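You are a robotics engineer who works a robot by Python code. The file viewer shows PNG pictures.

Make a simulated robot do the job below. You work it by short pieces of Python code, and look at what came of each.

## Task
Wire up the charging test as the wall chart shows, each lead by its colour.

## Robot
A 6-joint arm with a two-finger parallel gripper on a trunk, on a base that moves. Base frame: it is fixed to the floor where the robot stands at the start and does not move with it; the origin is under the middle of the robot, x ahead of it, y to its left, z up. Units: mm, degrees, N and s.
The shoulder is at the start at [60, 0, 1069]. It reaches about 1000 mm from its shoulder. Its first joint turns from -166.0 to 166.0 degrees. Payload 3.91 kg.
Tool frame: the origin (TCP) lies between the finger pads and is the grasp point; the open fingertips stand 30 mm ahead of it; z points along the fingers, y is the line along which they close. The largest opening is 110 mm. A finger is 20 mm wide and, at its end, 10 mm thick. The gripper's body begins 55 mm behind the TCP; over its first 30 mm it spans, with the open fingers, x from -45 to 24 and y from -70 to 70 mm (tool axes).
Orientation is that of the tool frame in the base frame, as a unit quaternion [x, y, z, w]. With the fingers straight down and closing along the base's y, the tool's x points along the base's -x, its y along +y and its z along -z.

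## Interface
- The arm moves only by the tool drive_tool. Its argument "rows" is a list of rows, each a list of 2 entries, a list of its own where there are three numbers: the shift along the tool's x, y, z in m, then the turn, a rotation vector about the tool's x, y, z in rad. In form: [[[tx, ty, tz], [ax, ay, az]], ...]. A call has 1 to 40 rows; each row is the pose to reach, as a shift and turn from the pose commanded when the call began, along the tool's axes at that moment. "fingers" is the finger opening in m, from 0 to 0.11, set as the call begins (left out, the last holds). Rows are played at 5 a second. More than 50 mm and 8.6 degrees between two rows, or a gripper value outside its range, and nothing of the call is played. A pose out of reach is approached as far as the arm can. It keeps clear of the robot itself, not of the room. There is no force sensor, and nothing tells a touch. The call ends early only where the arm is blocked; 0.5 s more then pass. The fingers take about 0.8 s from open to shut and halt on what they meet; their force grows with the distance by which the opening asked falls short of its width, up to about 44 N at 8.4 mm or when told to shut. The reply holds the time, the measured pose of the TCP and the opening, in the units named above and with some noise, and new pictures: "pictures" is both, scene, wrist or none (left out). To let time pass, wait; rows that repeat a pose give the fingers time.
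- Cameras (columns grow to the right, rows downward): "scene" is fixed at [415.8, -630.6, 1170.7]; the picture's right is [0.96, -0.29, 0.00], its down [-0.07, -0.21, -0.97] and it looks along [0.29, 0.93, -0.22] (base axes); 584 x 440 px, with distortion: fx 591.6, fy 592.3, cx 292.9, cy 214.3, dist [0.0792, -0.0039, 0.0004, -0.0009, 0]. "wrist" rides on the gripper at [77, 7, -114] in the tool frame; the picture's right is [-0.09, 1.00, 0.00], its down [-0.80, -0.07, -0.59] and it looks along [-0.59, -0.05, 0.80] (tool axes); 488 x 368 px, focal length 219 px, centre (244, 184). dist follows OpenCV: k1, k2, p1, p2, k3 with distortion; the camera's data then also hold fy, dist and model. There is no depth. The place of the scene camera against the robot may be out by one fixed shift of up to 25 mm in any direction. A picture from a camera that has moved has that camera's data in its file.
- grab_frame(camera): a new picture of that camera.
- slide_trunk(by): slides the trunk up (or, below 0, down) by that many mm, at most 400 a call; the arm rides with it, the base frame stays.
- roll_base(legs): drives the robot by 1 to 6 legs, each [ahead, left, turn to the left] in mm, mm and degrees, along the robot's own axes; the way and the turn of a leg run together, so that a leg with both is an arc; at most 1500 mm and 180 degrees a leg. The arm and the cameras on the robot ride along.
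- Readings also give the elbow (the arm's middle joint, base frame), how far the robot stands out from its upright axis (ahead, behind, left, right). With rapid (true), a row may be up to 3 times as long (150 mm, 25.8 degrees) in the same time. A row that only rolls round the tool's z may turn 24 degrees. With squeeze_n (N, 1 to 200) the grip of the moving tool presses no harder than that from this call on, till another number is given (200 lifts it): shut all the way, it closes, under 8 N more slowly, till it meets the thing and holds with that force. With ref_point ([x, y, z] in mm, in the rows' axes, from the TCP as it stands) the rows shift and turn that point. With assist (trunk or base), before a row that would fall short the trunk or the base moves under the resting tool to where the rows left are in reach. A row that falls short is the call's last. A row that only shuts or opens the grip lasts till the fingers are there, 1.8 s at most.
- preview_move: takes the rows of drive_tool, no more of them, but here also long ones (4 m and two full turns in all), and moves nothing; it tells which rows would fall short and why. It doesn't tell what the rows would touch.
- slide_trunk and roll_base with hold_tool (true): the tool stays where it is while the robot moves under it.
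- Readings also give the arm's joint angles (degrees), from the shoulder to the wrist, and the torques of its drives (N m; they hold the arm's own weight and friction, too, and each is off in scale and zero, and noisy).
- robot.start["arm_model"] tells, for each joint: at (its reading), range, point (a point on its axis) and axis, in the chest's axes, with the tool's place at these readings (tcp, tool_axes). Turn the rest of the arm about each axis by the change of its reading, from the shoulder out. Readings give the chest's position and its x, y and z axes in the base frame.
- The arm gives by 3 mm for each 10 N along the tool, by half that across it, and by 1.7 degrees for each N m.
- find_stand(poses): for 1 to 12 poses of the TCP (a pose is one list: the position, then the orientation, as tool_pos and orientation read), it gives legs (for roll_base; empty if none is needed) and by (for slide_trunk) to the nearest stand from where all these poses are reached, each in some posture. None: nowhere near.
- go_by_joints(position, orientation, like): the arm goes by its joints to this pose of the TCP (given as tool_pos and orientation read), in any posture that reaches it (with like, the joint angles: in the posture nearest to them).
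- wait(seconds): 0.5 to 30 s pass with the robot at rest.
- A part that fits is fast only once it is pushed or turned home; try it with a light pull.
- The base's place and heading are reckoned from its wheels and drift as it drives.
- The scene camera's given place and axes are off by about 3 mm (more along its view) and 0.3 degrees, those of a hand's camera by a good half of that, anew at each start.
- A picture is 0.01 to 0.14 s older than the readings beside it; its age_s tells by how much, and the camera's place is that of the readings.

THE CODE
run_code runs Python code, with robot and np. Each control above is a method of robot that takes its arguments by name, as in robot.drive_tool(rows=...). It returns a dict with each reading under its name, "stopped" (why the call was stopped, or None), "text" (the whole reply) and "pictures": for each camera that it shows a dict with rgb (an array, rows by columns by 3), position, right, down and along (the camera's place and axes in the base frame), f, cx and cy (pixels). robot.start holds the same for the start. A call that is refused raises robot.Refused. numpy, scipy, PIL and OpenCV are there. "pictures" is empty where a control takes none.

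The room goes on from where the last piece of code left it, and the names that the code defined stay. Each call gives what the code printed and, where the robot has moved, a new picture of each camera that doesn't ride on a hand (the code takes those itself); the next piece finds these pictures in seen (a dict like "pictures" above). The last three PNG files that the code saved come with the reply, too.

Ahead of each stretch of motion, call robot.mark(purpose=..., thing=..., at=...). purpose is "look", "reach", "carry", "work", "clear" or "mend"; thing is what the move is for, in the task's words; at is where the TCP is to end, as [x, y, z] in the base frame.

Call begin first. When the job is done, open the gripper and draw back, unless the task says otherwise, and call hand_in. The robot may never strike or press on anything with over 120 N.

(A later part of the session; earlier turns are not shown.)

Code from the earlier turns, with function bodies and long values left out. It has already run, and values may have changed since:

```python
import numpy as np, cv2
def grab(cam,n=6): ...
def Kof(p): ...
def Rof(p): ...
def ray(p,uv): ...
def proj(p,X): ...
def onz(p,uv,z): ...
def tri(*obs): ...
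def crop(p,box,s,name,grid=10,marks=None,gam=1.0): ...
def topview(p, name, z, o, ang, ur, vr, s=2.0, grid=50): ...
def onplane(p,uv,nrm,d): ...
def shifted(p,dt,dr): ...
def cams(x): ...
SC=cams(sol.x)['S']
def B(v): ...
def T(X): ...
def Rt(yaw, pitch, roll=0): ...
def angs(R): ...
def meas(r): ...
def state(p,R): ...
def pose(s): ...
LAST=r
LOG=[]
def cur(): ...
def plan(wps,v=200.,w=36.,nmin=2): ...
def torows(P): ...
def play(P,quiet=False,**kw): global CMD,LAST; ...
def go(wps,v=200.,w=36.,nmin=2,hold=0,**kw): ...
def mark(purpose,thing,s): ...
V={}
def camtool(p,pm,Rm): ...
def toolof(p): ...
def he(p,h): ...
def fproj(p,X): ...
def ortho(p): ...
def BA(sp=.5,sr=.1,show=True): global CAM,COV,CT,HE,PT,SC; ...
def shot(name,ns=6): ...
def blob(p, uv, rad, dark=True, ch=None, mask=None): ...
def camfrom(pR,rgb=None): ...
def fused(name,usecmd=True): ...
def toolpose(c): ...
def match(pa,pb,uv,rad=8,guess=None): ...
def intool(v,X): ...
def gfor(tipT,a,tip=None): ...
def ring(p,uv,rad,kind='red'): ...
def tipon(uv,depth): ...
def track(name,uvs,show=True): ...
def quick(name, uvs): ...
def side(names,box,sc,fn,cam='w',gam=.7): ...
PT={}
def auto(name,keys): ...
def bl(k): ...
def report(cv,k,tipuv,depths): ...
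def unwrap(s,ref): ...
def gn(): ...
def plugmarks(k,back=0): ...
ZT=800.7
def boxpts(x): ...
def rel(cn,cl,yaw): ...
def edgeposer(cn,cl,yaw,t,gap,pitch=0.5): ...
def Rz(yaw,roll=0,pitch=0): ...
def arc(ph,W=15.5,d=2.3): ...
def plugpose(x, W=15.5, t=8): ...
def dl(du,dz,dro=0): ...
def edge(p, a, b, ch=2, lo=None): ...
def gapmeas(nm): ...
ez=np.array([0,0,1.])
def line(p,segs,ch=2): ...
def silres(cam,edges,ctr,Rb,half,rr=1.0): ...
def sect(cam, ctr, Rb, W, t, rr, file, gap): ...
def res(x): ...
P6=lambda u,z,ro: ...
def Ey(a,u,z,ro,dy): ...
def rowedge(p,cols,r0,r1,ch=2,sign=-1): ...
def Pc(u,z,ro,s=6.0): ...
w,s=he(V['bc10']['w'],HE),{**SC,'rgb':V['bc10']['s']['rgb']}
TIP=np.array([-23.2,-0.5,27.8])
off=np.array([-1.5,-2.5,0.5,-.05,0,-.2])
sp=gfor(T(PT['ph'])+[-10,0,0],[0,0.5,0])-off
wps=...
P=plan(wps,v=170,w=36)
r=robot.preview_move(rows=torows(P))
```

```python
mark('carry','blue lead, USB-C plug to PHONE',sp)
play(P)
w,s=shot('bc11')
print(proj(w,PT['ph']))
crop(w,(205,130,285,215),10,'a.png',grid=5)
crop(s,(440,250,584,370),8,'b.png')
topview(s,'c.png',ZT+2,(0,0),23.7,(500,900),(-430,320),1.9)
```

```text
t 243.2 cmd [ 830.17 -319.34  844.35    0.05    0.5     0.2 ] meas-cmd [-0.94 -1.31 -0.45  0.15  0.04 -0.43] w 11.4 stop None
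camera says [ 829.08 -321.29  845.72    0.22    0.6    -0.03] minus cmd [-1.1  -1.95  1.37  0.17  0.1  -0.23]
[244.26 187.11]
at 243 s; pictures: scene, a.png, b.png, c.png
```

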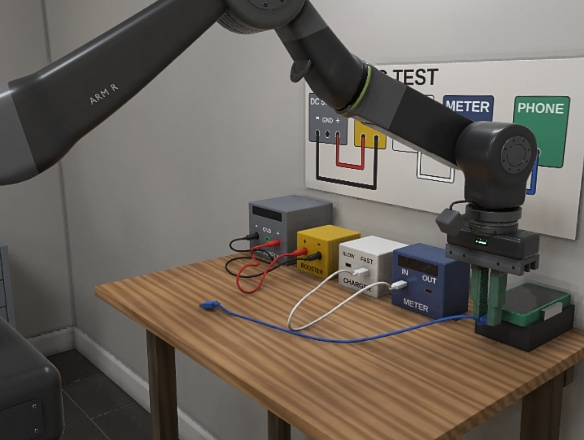

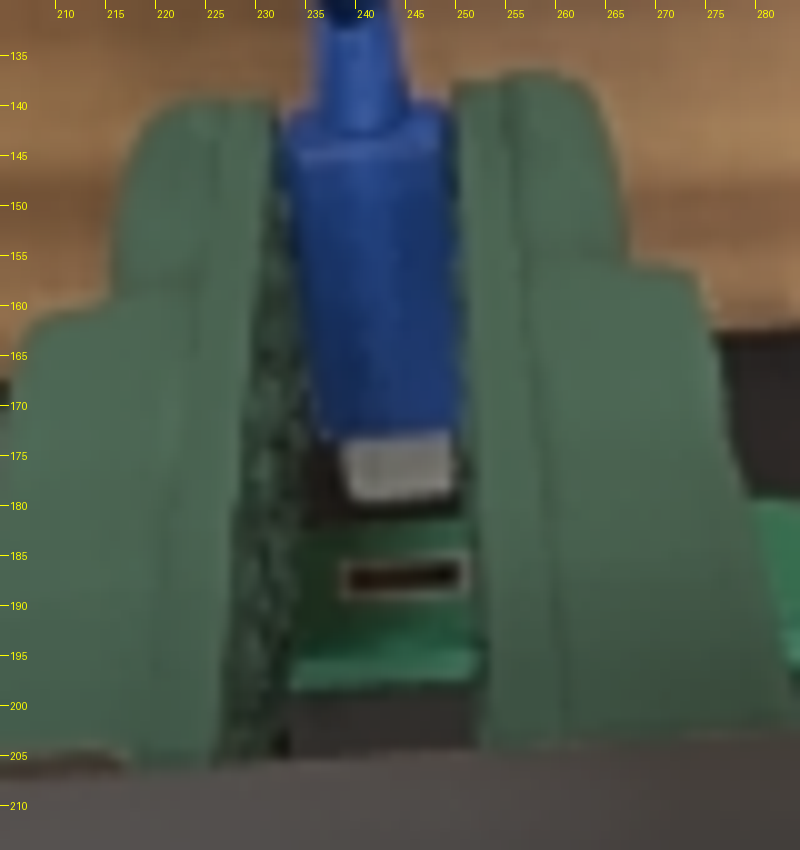

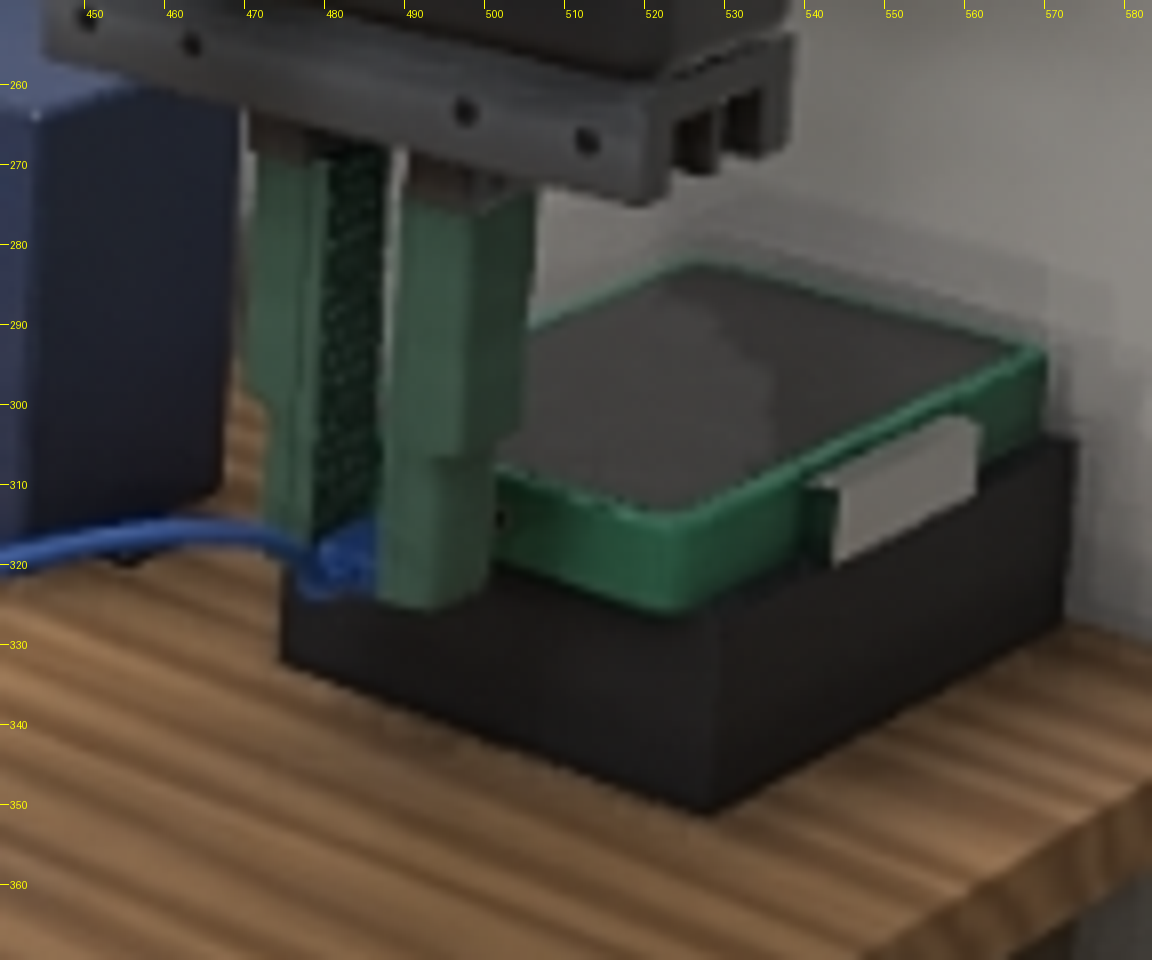

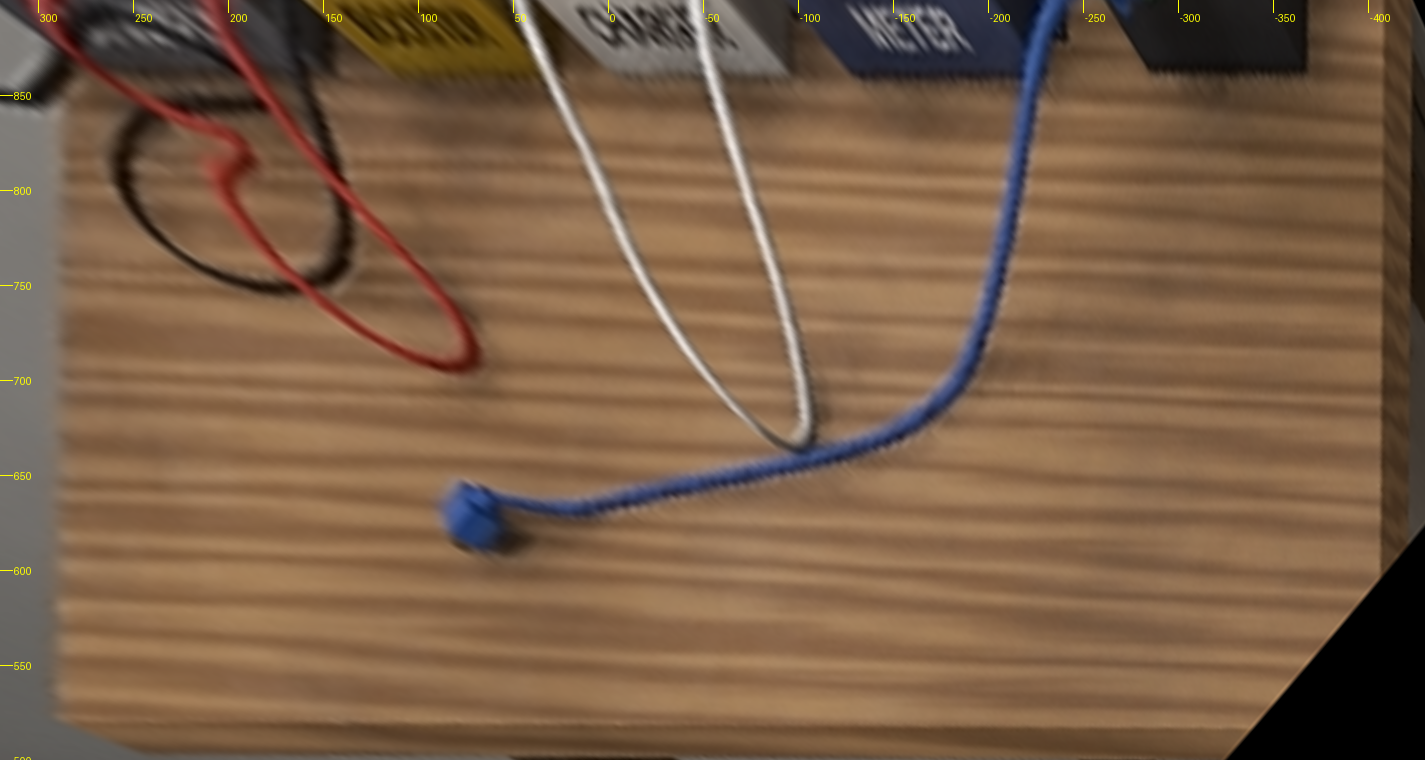

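```python
side(['wc32','bc11'],(228,162,258,200),22,'a.png',gam=.7)
CAM['bc11']=he(fused('bc11',False),HE)
print(state(*toolpose(CAM['bc11'])))
for k in ['wc32','wc33']:
    if k in CAM: print(k,state(*toolpose(CAM[k])),intool(k,PT['in']))
print(PT.keys())
uv=(244.75,187.2)
for n in (860,861,862,863,864):
    nv=B([1,0,0])-B([0,0,0])
    print(n,T(onplane(CAM['bc11'],uv,nv,n+B([0,0,0])@nv)), T(onplane(SC,(499.5,313.5),nv,n+B([0,0,0])@nv)))
```

```text
[ 829.15 -320.97  844.81    0.21    0.57   -0.13]
wc32 [ 835.82 -149.99  844.46    0.08    0.18    0.02] [-26.62  -1.61  27.21]
wc33 [ 841.68 -151.21  845.64   -0.02   -0.37    0.01] [-20.77  -0.35  28.17]
dict_keys(['b+', 'b-', 'chBL', 'chBR', 'chTL', 'chTR', 'dc+', 'dc-', 'dcBR', 'dcTR', 'fast', 'gnd', 'in', 'k1', 'k1e', 'k2', 'meBL', 'meBR', 'out', 'ph', 'phBL', 'phBR', 'r1', 'r2', 'slow'])
860 [ 860.   -321.47  846.01] [ 860.   -323.45  845.16]
861 [ 861.   -321.55  844.72] [ 861.   -322.9   844.71]
862 [ 862.   -321.63  843.43] [ 862.   -322.34  844.27]
863 [ 863.   -321.7   842.14] [ 863.   -321.78  843.83]
864 [ 864.   -321.78  840.85] [ 864.   -321.23  843.39]
at 243 s; pictures: a.png
```

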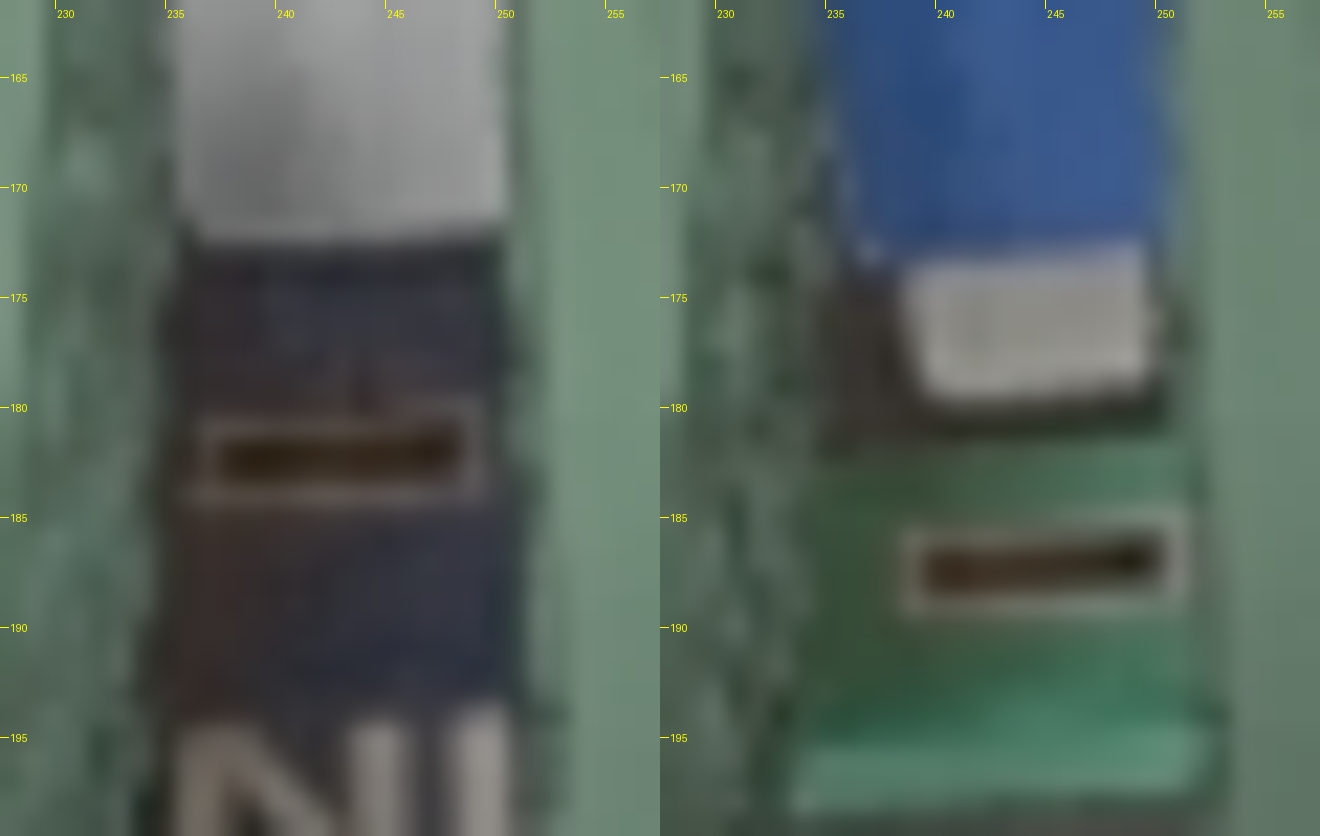

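```python
w=CAM['bc11']; w={**w,'rgb':V['bc11']['w']['rgb']}
ks=['ph','phBL','phBR','meBR','out','in']
for k in ks: print(k,T(PT[k]),proj(w,PT[k]))
crop(w,(170,140,470,230),5,'a.png',marks=[proj(w,PT[k]) for k in ks],gam=.6)
```

```text
ph [ 861.88 -322.34  844.25] [243.87 187.75]
phBL [ 869.05 -280.73  799.86] [286.23 163.11]
phBR [ 867.11 -364.7   800.82] [202.18 167.95]
meBR [ 863.36 -226.6   800.67] [343.18 154.49]
out [ 862.25 -199.72  844.55] [398.06 178.15]
in [ 862.44 -151.57  844.33] [461.22 174.01]
at 243 s; pictures: a.png
```

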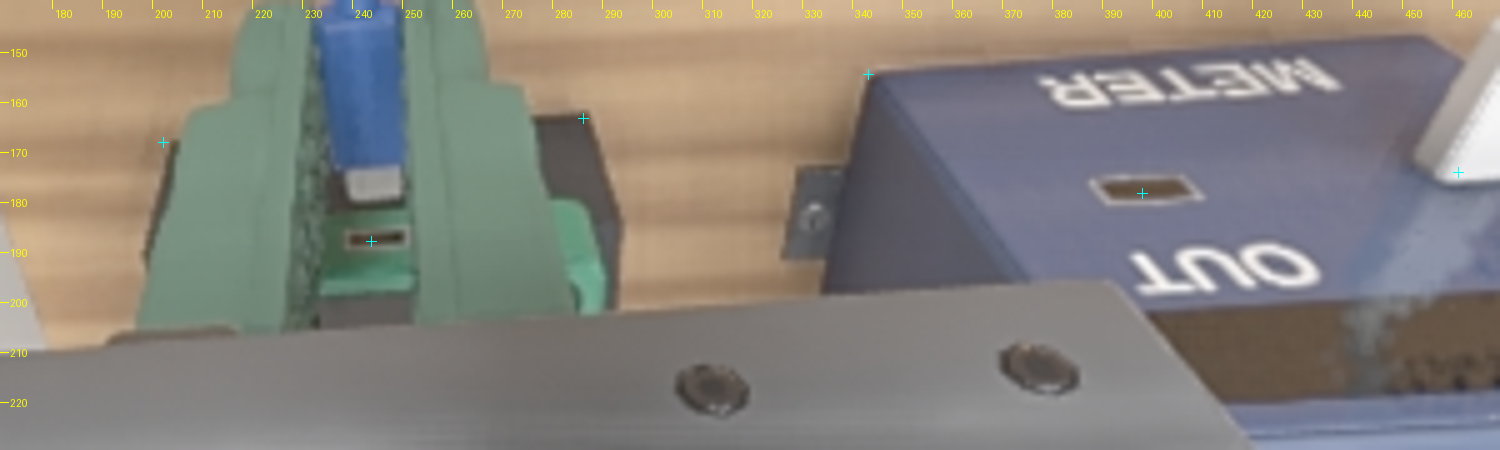

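```python
quick('bc11',{'ph':(244.8,187.25),'out':(398.8,177.55)})
p,R=toolpose(CAM['bc11'])
print(onplane(CT,(244.3,179.4),ez,26.5))
print(intool('bc11',PT['ph']), T(PT['ph'])-T(p+R@TIP))
print([ (np.round(l[0],2),np.round(l[1]-l[0],2)) for l in LOG[-16:-8]])
for k in ['wc32','wc33','wc34','wc35']: print(k,state(*V[k]['cmd']),V[k]['st'],state(*V[k]['meas']))
```

```text
bc11 [ 829.35 -321.61  845.13    0.17    0.59   -0.15] minus cmd [-0.82 -2.27  0.78  0.12  0.09 -0.35]
[-23.41  -0.34  26.5 ]
[-32.51  -0.83  28.21] [ 9.32 -0.3  -0.32]
[(array([ 846.56, -149.58,  843.99,    0.08,    0.4 ,    0.2 ]), array([ 0.04, -2.07,  0.51, -0.13, -0.06, -0.27])), (array([ 846.56, -149.58,  843.99,    0.08,    0.4 ,    0.2 ]), array([-1.51, -2.1 , -1.49, -0.13, -0.04, -0.16])), (array([ 836.7 , -147.3 ,  875.06,    0.81,    0.4 ,    0.18]), array([-2.07, -1.24, -0.36, -0.27, -0.26, -0.09])), (array([640. , 160. , 842. ,  76. ,   0.4,   0. ]), array([-1.05, -1.12,  0.2 , -0.21, -0.4 ,  0.  ])), (array([644.23, 144.08, 819.77,  75.3 ,   0.9 ,  10.95]), array([-1.77, -3.  , -1.69,  0.  , -0.46, -0.16])), (array([651.35, 143.43, 818.08,  76.55,   0.96,  13.1 ]), array([-0.93, -2.99,  0.6 , -0.24, -0.56, -0.18])), (array([648.07, 144.22, 816.26,  76.55,   0.96,   4.1 ]), array([-2.03, -3.22, -0.29, -0.16, -0.28, -0.09])), (array([646.56, 144.58, 815.05,  76.55,   0.96,   3.1 ]), array([-0.61, -3.35,  1.2 , -0.33, -0.28,  0.01]))]
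wc32 [ 836.84 -148.42  844.08    0.08    0.4     0.2 ] [ 836.15 -150.45  845.12    0.06    0.24    0.03] [ 835.28 -150.31  843.7     0.07    0.11   -0.02]
wc33 [ 845.56 -149.58  844.29    0.08    0.4     0.2 ] [ 842.04 -151.43  846.08    0.01   -0.39    0.06] [ 841.32 -150.99  845.2    -0.05   -0.36   -0.04]
wc34 [ 852.16 -149.58  843.99    0.08    0.4     0.2 ] [ 846.19 -152.11  845.59   -0.     -0.6     0.09] [ 846.6  -151.61  844.8     0.07   -0.34    0.07]
wc35 [ 846.56 -149.58  843.99    0.08    0.4     0.2 ] [ 847.57 -151.05  845.08    0.02    0.29    0.05] [ 846.6  -151.65  844.5    -0.05    0.34   -0.07]
at 243 s; pictures: none, as the robot has not moved
```

```python
s0=cur()
s1=s0+[5,-0.3,-0.4,0,0,0]; s2=s0+[13.3,-0.3,-0.4,0,0,0]
mark('work','blue lead, USB-C plug into PHONE',s2+[5,0,0,0,0,0])
go([s1,s2],v=13)
w,s=shot('bc12')
side(['bc11','bc12'],(222,150,268,205),14,'a.png',gam=.7)
```

```text
t 245.0 cmd [ 843.47 -319.64  843.95    0.05    0.5     0.2 ] meas-cmd [-3.11 -3.18  0.75  0.02 -0.61 -0.18] w 11.4 stop None
camera says [ 841.1  -322.3   844.96    0.13   -0.1     0.02] minus cmd [-2.37 -2.67  1.01  0.08 -0.6  -0.18]
at 245 s; pictures: scene, a.png
```

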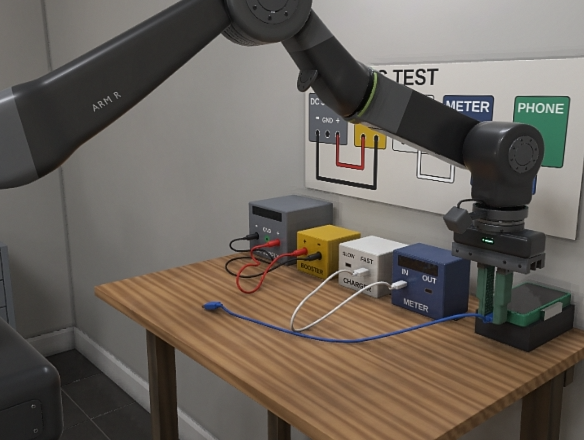

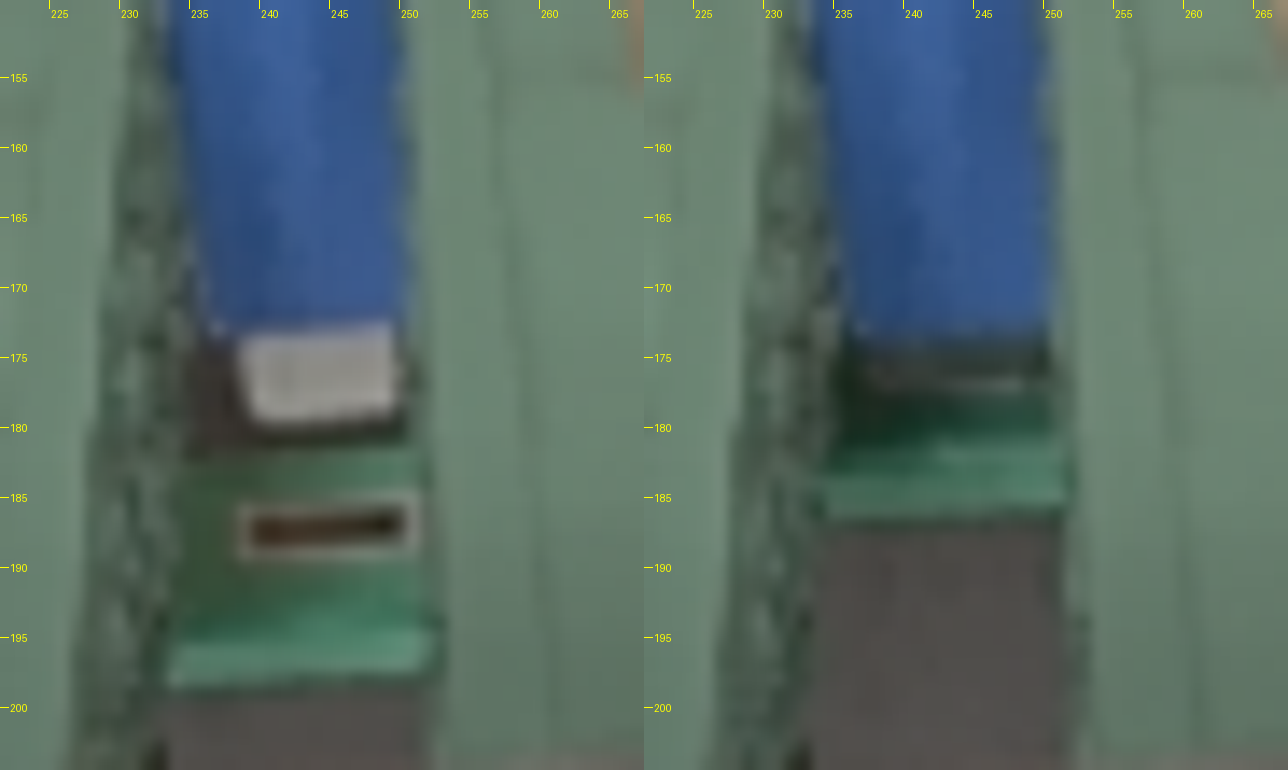

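```python
s3=cur(); s3[0]=851.6
go([s3],v=12,hold=1)
w,s=shot('bc13')
side(['bc12','bc13'],(222,150,268,205),14,'a.png',gam=.7)
crop(s,(460,285,530,345),12,'b.png')
```

```text
t 246.4 cmd [ 851.6  -319.64  843.95    0.05    0.5     0.2 ] meas-cmd [-6.97 -3.02  2.25 -0.1  -0.95 -0.11] w 11.4 stop None
camera says [ 844.26 -323.34  844.82   -0.01   -0.5     0.07] minus cmd [-7.34 -3.7   0.87 -0.06 -1.   -0.13]
at 247 s; pictures: scene, a.png, b.png
```

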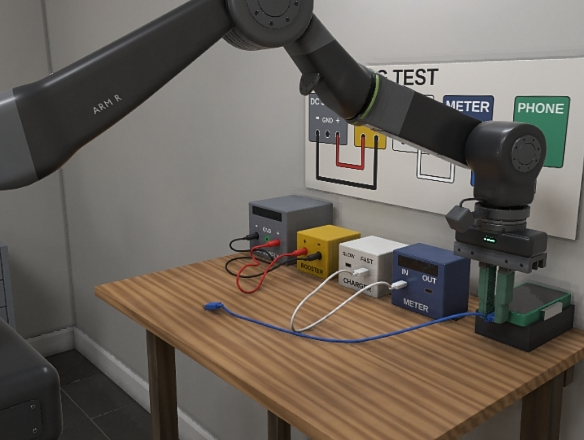

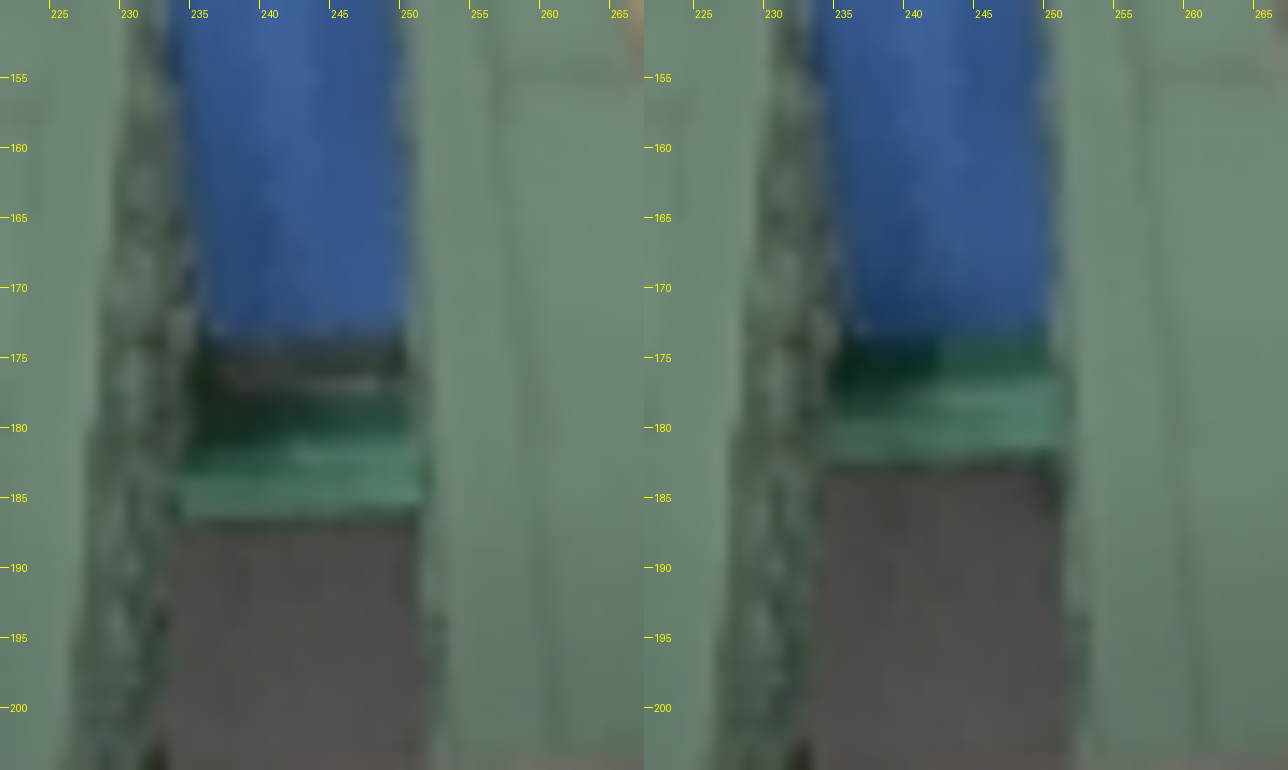

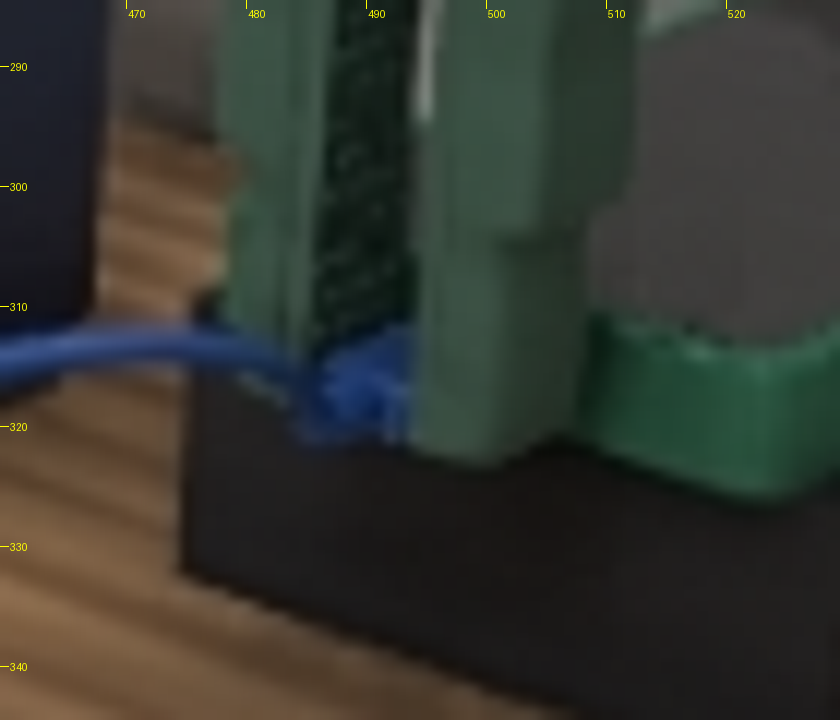

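```python
def rowedge(k,c0,c1,r0,r1,ch=(-1,2,-1)):
    a=V[k]['w']['rgb'][r0:r1,c0:c1].astype(float)@np.array(ch,float); pr=a.mean(1); g=np.abs(np.diff(pr)); i=g.argmax()
    lo,hi=max(i-1,0),min(i+2,len(g)); return r0+0.5+(np.arange(lo,hi)*g[lo:hi]).sum()/g[lo:hi].sum()
rs={k:rowedge(k,238,249,a,b) for k,a,b in [('bc11',195,202),('bc12',184,191),('bc13',180,187)]}; print(rs)
for zt in (851,852,853):
    X=onz(CAM['bc11'],(243,rs['bc11']),zt); print(T(X))
for k in ['bc12','bc13']:
    CAM[k]=he(fused(k,False),HE); p,R=toolpose(CAM[k]); st=state(p,R)
    for zt in (852,):
        X0=onz(CAM['bc11'],(243,rs['bc11']),zt); X=onz(CAM[k],(243,rs[k]),zt); print(k,st,'dn',T(X)[0]-T(X0)[0])
side(['wc34','wc35','bc13'],(222,150,268,205),10,'a.png',gam=.6)
crop(V['bc13']['w'],(380,100,488,200),8,'b.png',gam=.7)
```

```text
{'bc11': np.float64(198.33008294104462), 'bc12': np.float64(186.46101213529565), 'bc13': np.float64(182.4244312026002)}
[ 867.9 -324.2  851. ]
[ 867.04 -324.13  852.  ]
[ 866.18 -324.05  853.  ]
bc12 [ 840.73 -322.56  844.83    0.1    -0.11    0.02] dn -1.0624975461438453
bc13 [ 844.45 -323.    845.51   -0.03   -0.48    0.08] dn -0.7465641432900156
at 247 s; pictures: a.png, b.png
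```

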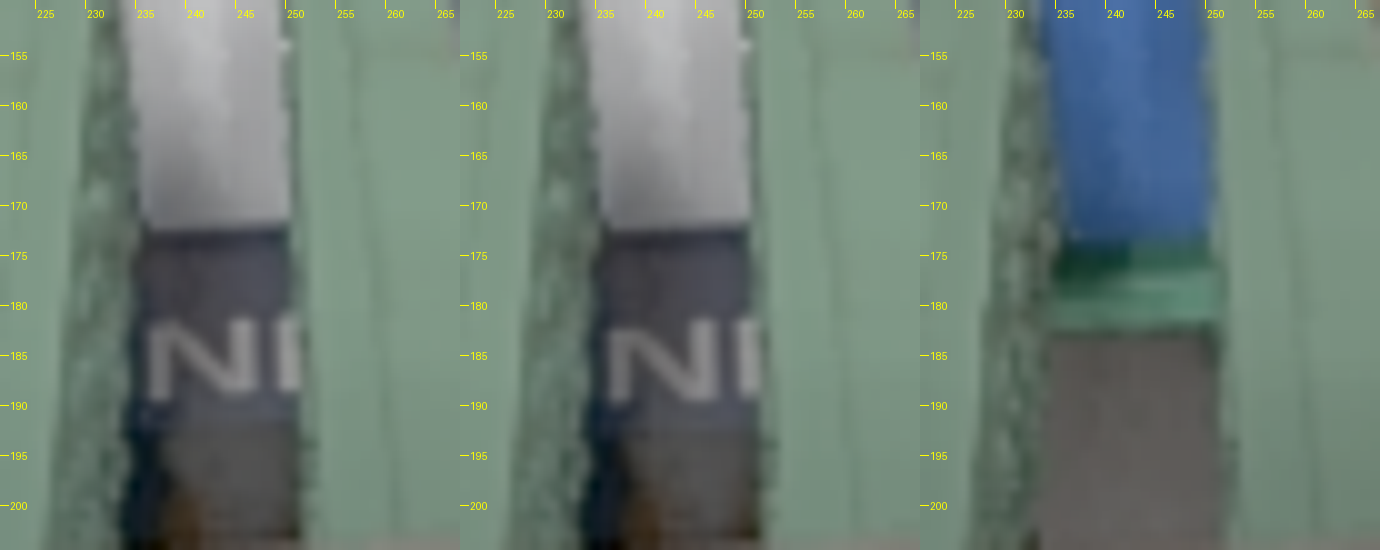

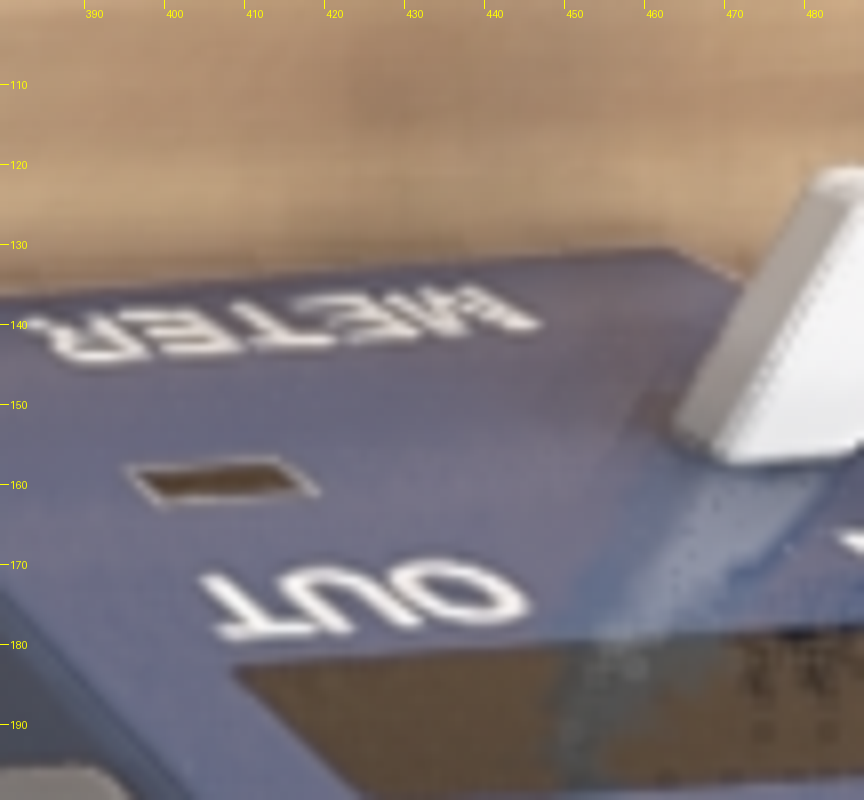

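```python
s3=cur(); s3[0]+=1.6
go([s3],v=10)
w,s=shot('bc14')
print(rowedge('bc13',238,249,179,187),rowedge('bc14',238,249,179,187), [rowedge(k,244,249,170,176,(0,-1,1)) for k in ('bc13','bc14')])
side(['bc13','bc14'],(222,130,268,195),12,'a.png',gam=.7)
```

```text
t 247.1 cmd [ 853.2  -319.64  843.95    0.05    0.5     0.2 ] meas-cmd [-8.58 -3.03  2.35 -0.1  -1.17 -0.06] w 11.4 stop None
camera says [ 845.39 -322.83  846.39    0.03   -0.68    0.13] minus cmd [-7.81 -3.19  2.44 -0.02 -1.18 -0.07]
182.4244312026002 182.40566556655665 [np.float64(173.43654390934844), np.float64(173.42780172413794)]
at 247 s; pictures: scene, a.png
```

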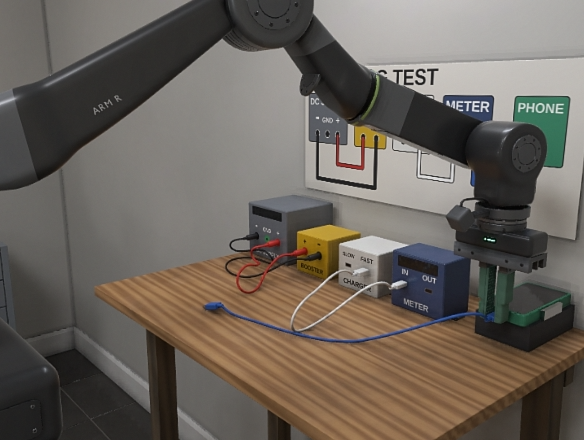

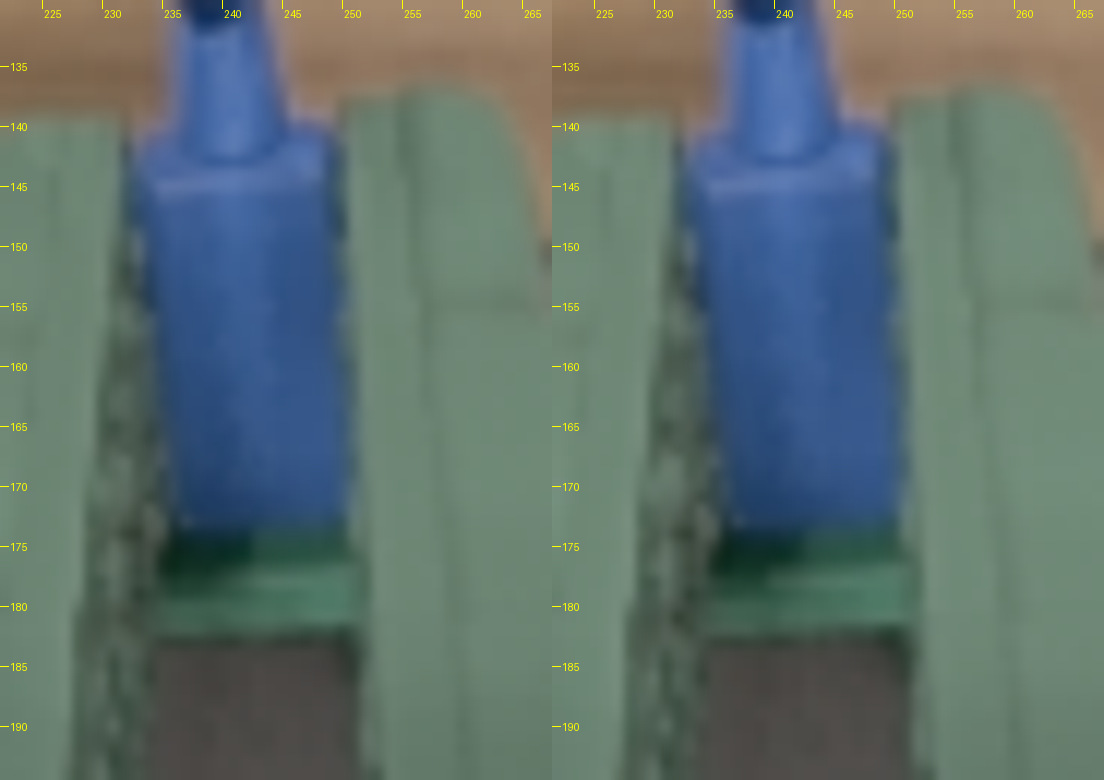

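```python
s4=cur(); s4[0]=844.9; s4[1]-=0.3
go([s4],v=16)
w,s=shot('bc15')
print(rowedge('bc15',238,249,179,187), rowedge('bc15',244,249,170,176,(0,-1,1)))
side(['bc14','bc15'],(222,130,268,195),12,'a.png',gam=.7)
crop(s,(190,285,250,325),16,'b.png',grid=5)
```

```text
t 248.1 cmd [ 844.9  -319.94  843.95    0.05    0.5     0.2 ] meas-cmd [-0.25 -2.7   2.05 -0.21 -0.25 -0.13] w 11.4 stop None
camera says [ 844.19 -322.65  844.64    0.07    0.33    0.05] minus cmd [-0.71 -2.71  0.69  0.02 -0.17 -0.15]
182.47320940404592 173.41861126920887
at 248 s; pictures: scene, a.png, b.png
```

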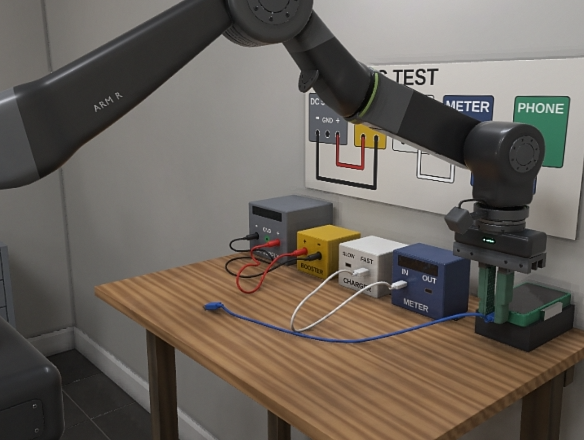

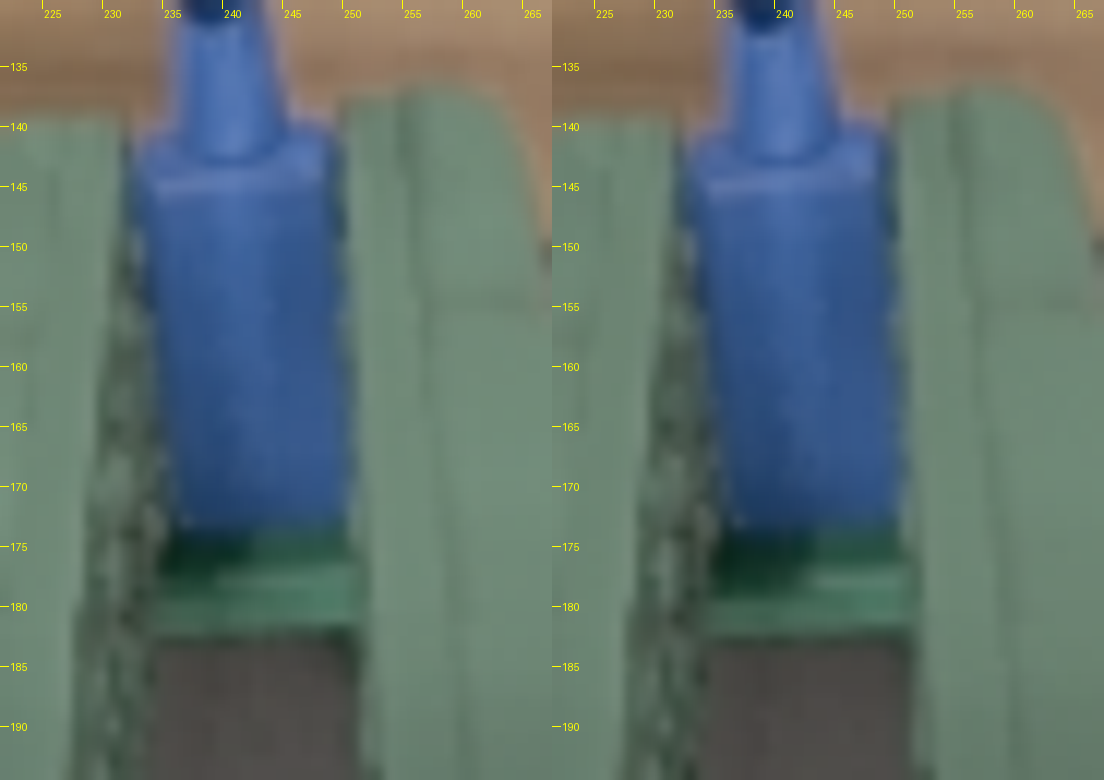

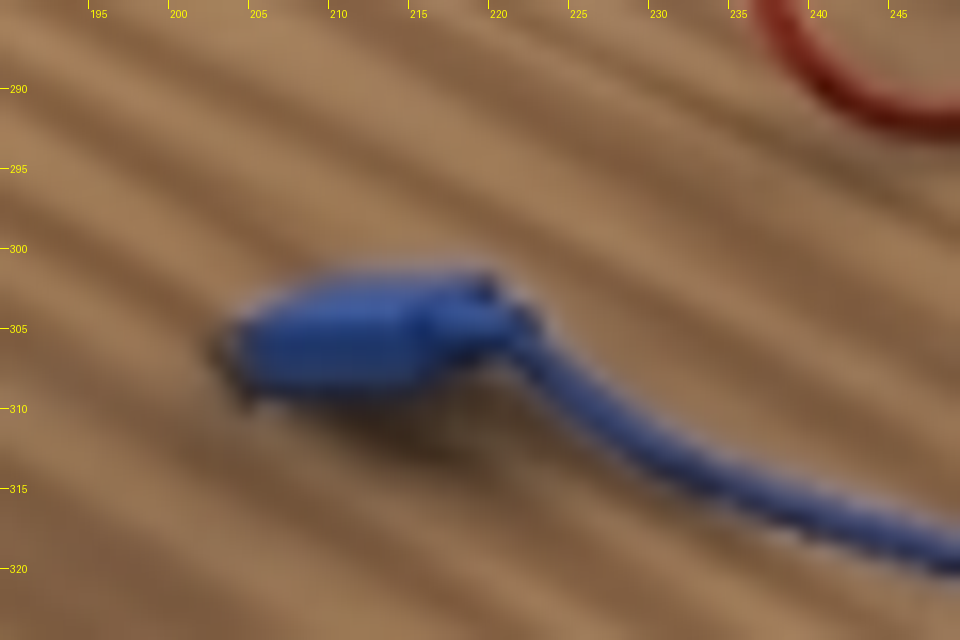

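```python
s4=cur(); s4[0]-=1.3
go([s4],v=10)
w,s=shot('bc16',ns=12)
print(rowedge('bc16',238,249,179,187), rowedge('bc16',244,249,170,176,(0,-1,1)))
crop(s,(195,292,240,322),24,'b.png',grid=5,gam=.8)
for uv,z in [((204.5,310),ZT),((202.5,306.5),ZT+2),((206,309),ZT+1),((215,309),ZT+5),((221.5,304.5),ZT+14),((232,314.5),ZT+2),((245,318.5),ZT+2)]: print(uv,T(onz(SC,uv,z)))
```

```text
t 248.7 cmd [ 843.6  -319.94  843.95    0.05    0.5     0.2 ] meas-cmd [ 0.93 -2.85  2.05 -0.1  -0.14 -0.16] w 11.4 stop None
camera says [ 844.06 -322.19  845.25    0.13    0.5     0.2 ] minus cmd [ 0.46 -2.25  1.3   0.08 -0.    0.  ]
182.47928590896703 173.42738707833047
(204.5, 310) [610.25  58.77 800.7 ]
(202.5, 306.5) [613.45  69.8  802.7 ]
(206, 309) [613.12  58.67 801.7 ]
(215, 309) [618.72  40.23 805.7 ]
(221.5, 304.5) [625.06  30.34 814.7 ]
(232, 314.5) [630.17   8.6  802.7 ]
(245, 318.5) [636.1  -18.56 802.7 ]
at 249 s; pictures: scene, b.png
```

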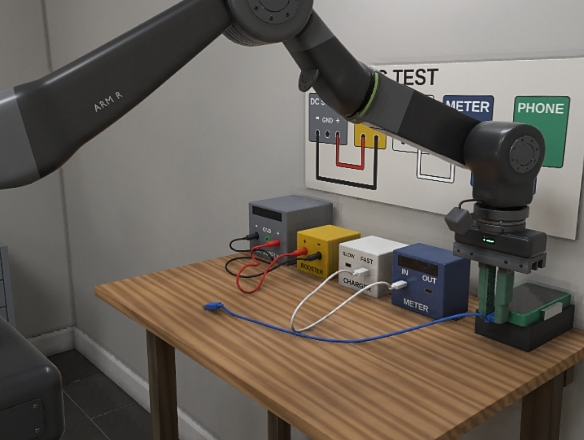

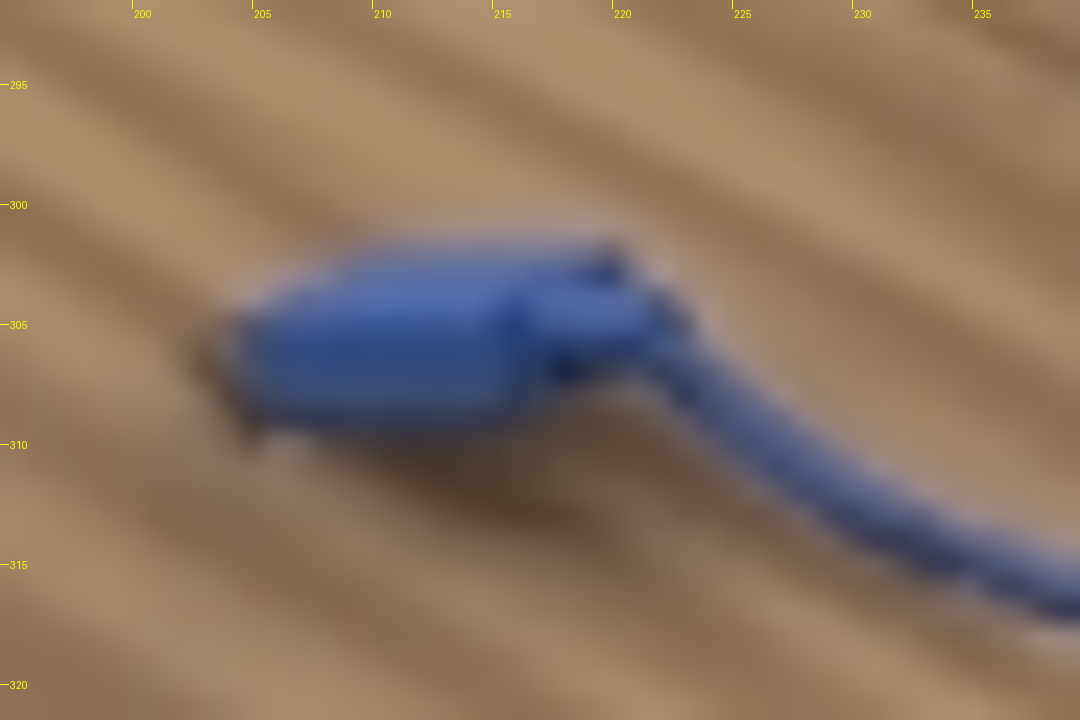

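```python
s0=cur()
mark('clear','blue lead, USB-C plug in PHONE',s0+[0,0,30,0,0,0])
n0=s0+[1.0,0,0,0,0,0]
play([pose(n0)]*3,fingers=34)
hv=np.array([624,53,ZT+45,100,0.5,0])
wps=[n0+[-2,0,28,0,0,0],[790,-270,905,16,0.5,0],[690,-90,900,62,0.5,0],[632,38,868,94,0.5,0],hv]
P=plan(wps,v=230,w=45); print(len(P))
print(robot.preview_move(rows=torows(P))['text'])
mark('reach','blue lead, USB-A plug',hv)
play(P)
w,s=shot('ba0',ns=10)
crop(w,(190,70,300,200),8,'a.png',grid=5)
crop(s,(460,285,530,345),12,'b.png')
```

```text
t 249.9 cmd [ 844.6  -319.94  843.95    0.05    0.5     0.2 ] meas-cmd [-1.13 -3.75  1.75 -0.1  -0.12 -0.05] w 34.3 stop None
19
every row is in reach
t 254.7 cmd [624.   53.  845.7 100.    0.5   0. ] meas-cmd [-0.42 -0.42 -0.5  -0.16 -0.39 -0.2 ] w 34.3 stop None
camera says [622.85  51.36 845.47 100.09   0.26  -0.12] minus cmd [-1.15 -1.64 -0.23  0.09 -0.24 -0.12]
at 255 s; pictures: scene, a.png, b.png
```

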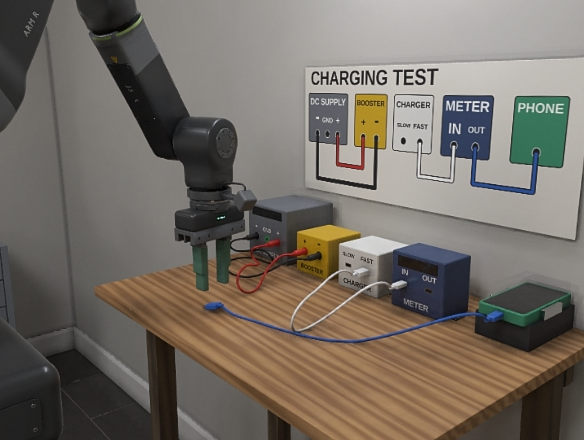

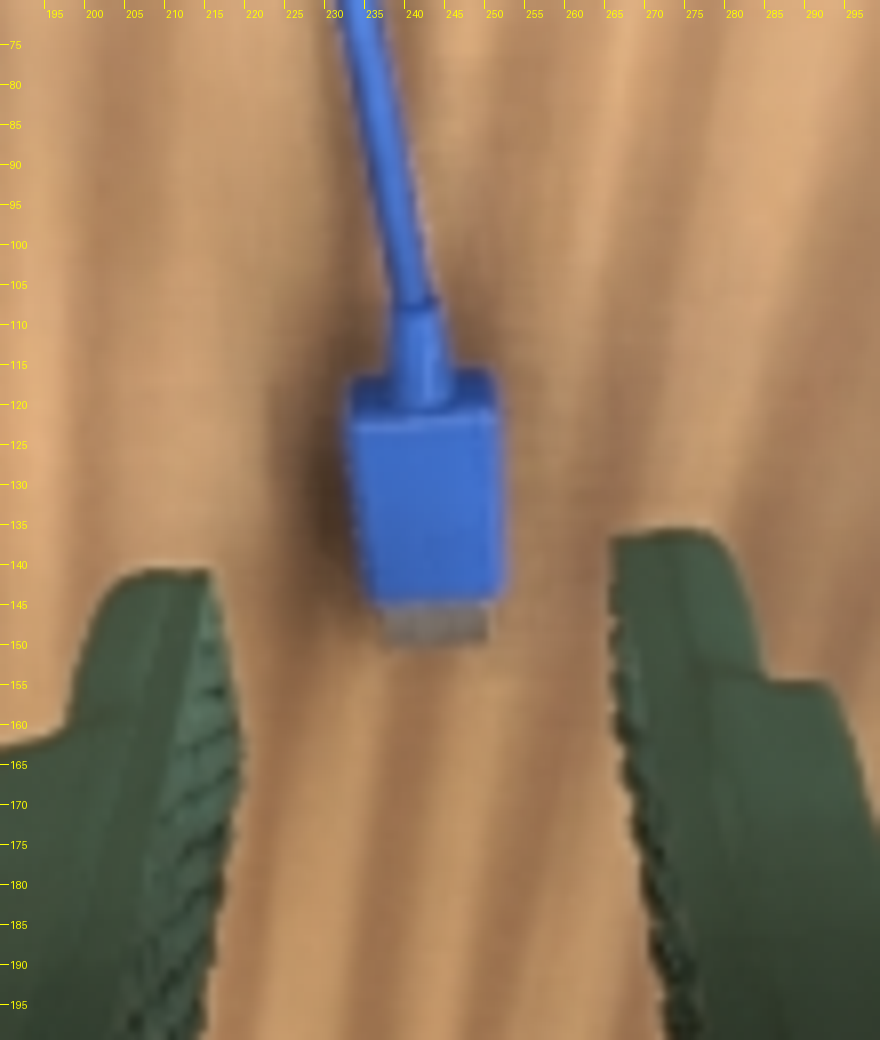

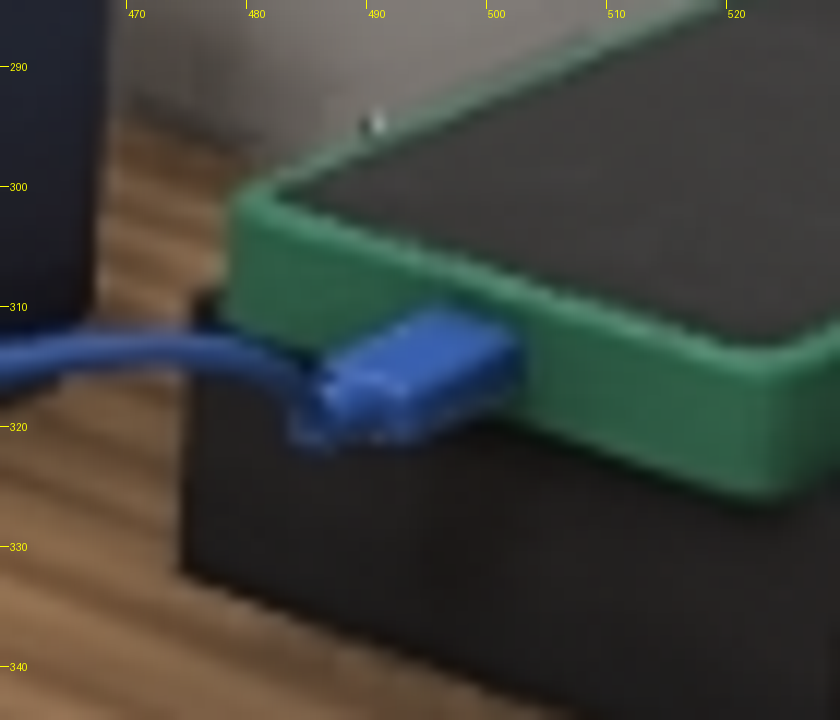

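```python
for k in ['wb17','wb18','wb19','wb20','wb21','wb22','wb23']: print(k,V[k]['width'],V[k]['st'])
side(['wb18','wb19','wb20','wb21'],(222,120,266,200),8,'a.png',gam=.9)
crop(s,(330,255,450,310),12,'b.png',gam=.7)
crop(V['bc11']['w'],(380,165,420,190),24,'c.png',gam=.6,grid=5)
```

```text
wb17 16.8 [ 776.94 -125.65  811.41   -3.64    0.37  -16.04]
wb18 16.8 [ 778.57 -128.51  807.28   -3.67    0.65   -4.22]
wb19 14.8 [ 777.39 -129.91  807.99   -3.68    0.52   -4.19]
wb20 14.8 [828.46 -68.38 845.55  -0.03   0.62  -0.05]
wb21 14.8 [838.38 -68.65 846.26  -0.06   0.33  -0.08]
wb22 14.8 [844.69 -66.48 847.98  -0.06  -0.24  -0.08]
wb23 14.8 [845.09 -67.5  846.35  -0.05   0.47  -0.16]
at 255 s; pictures: a.png, b.png, c.png
```

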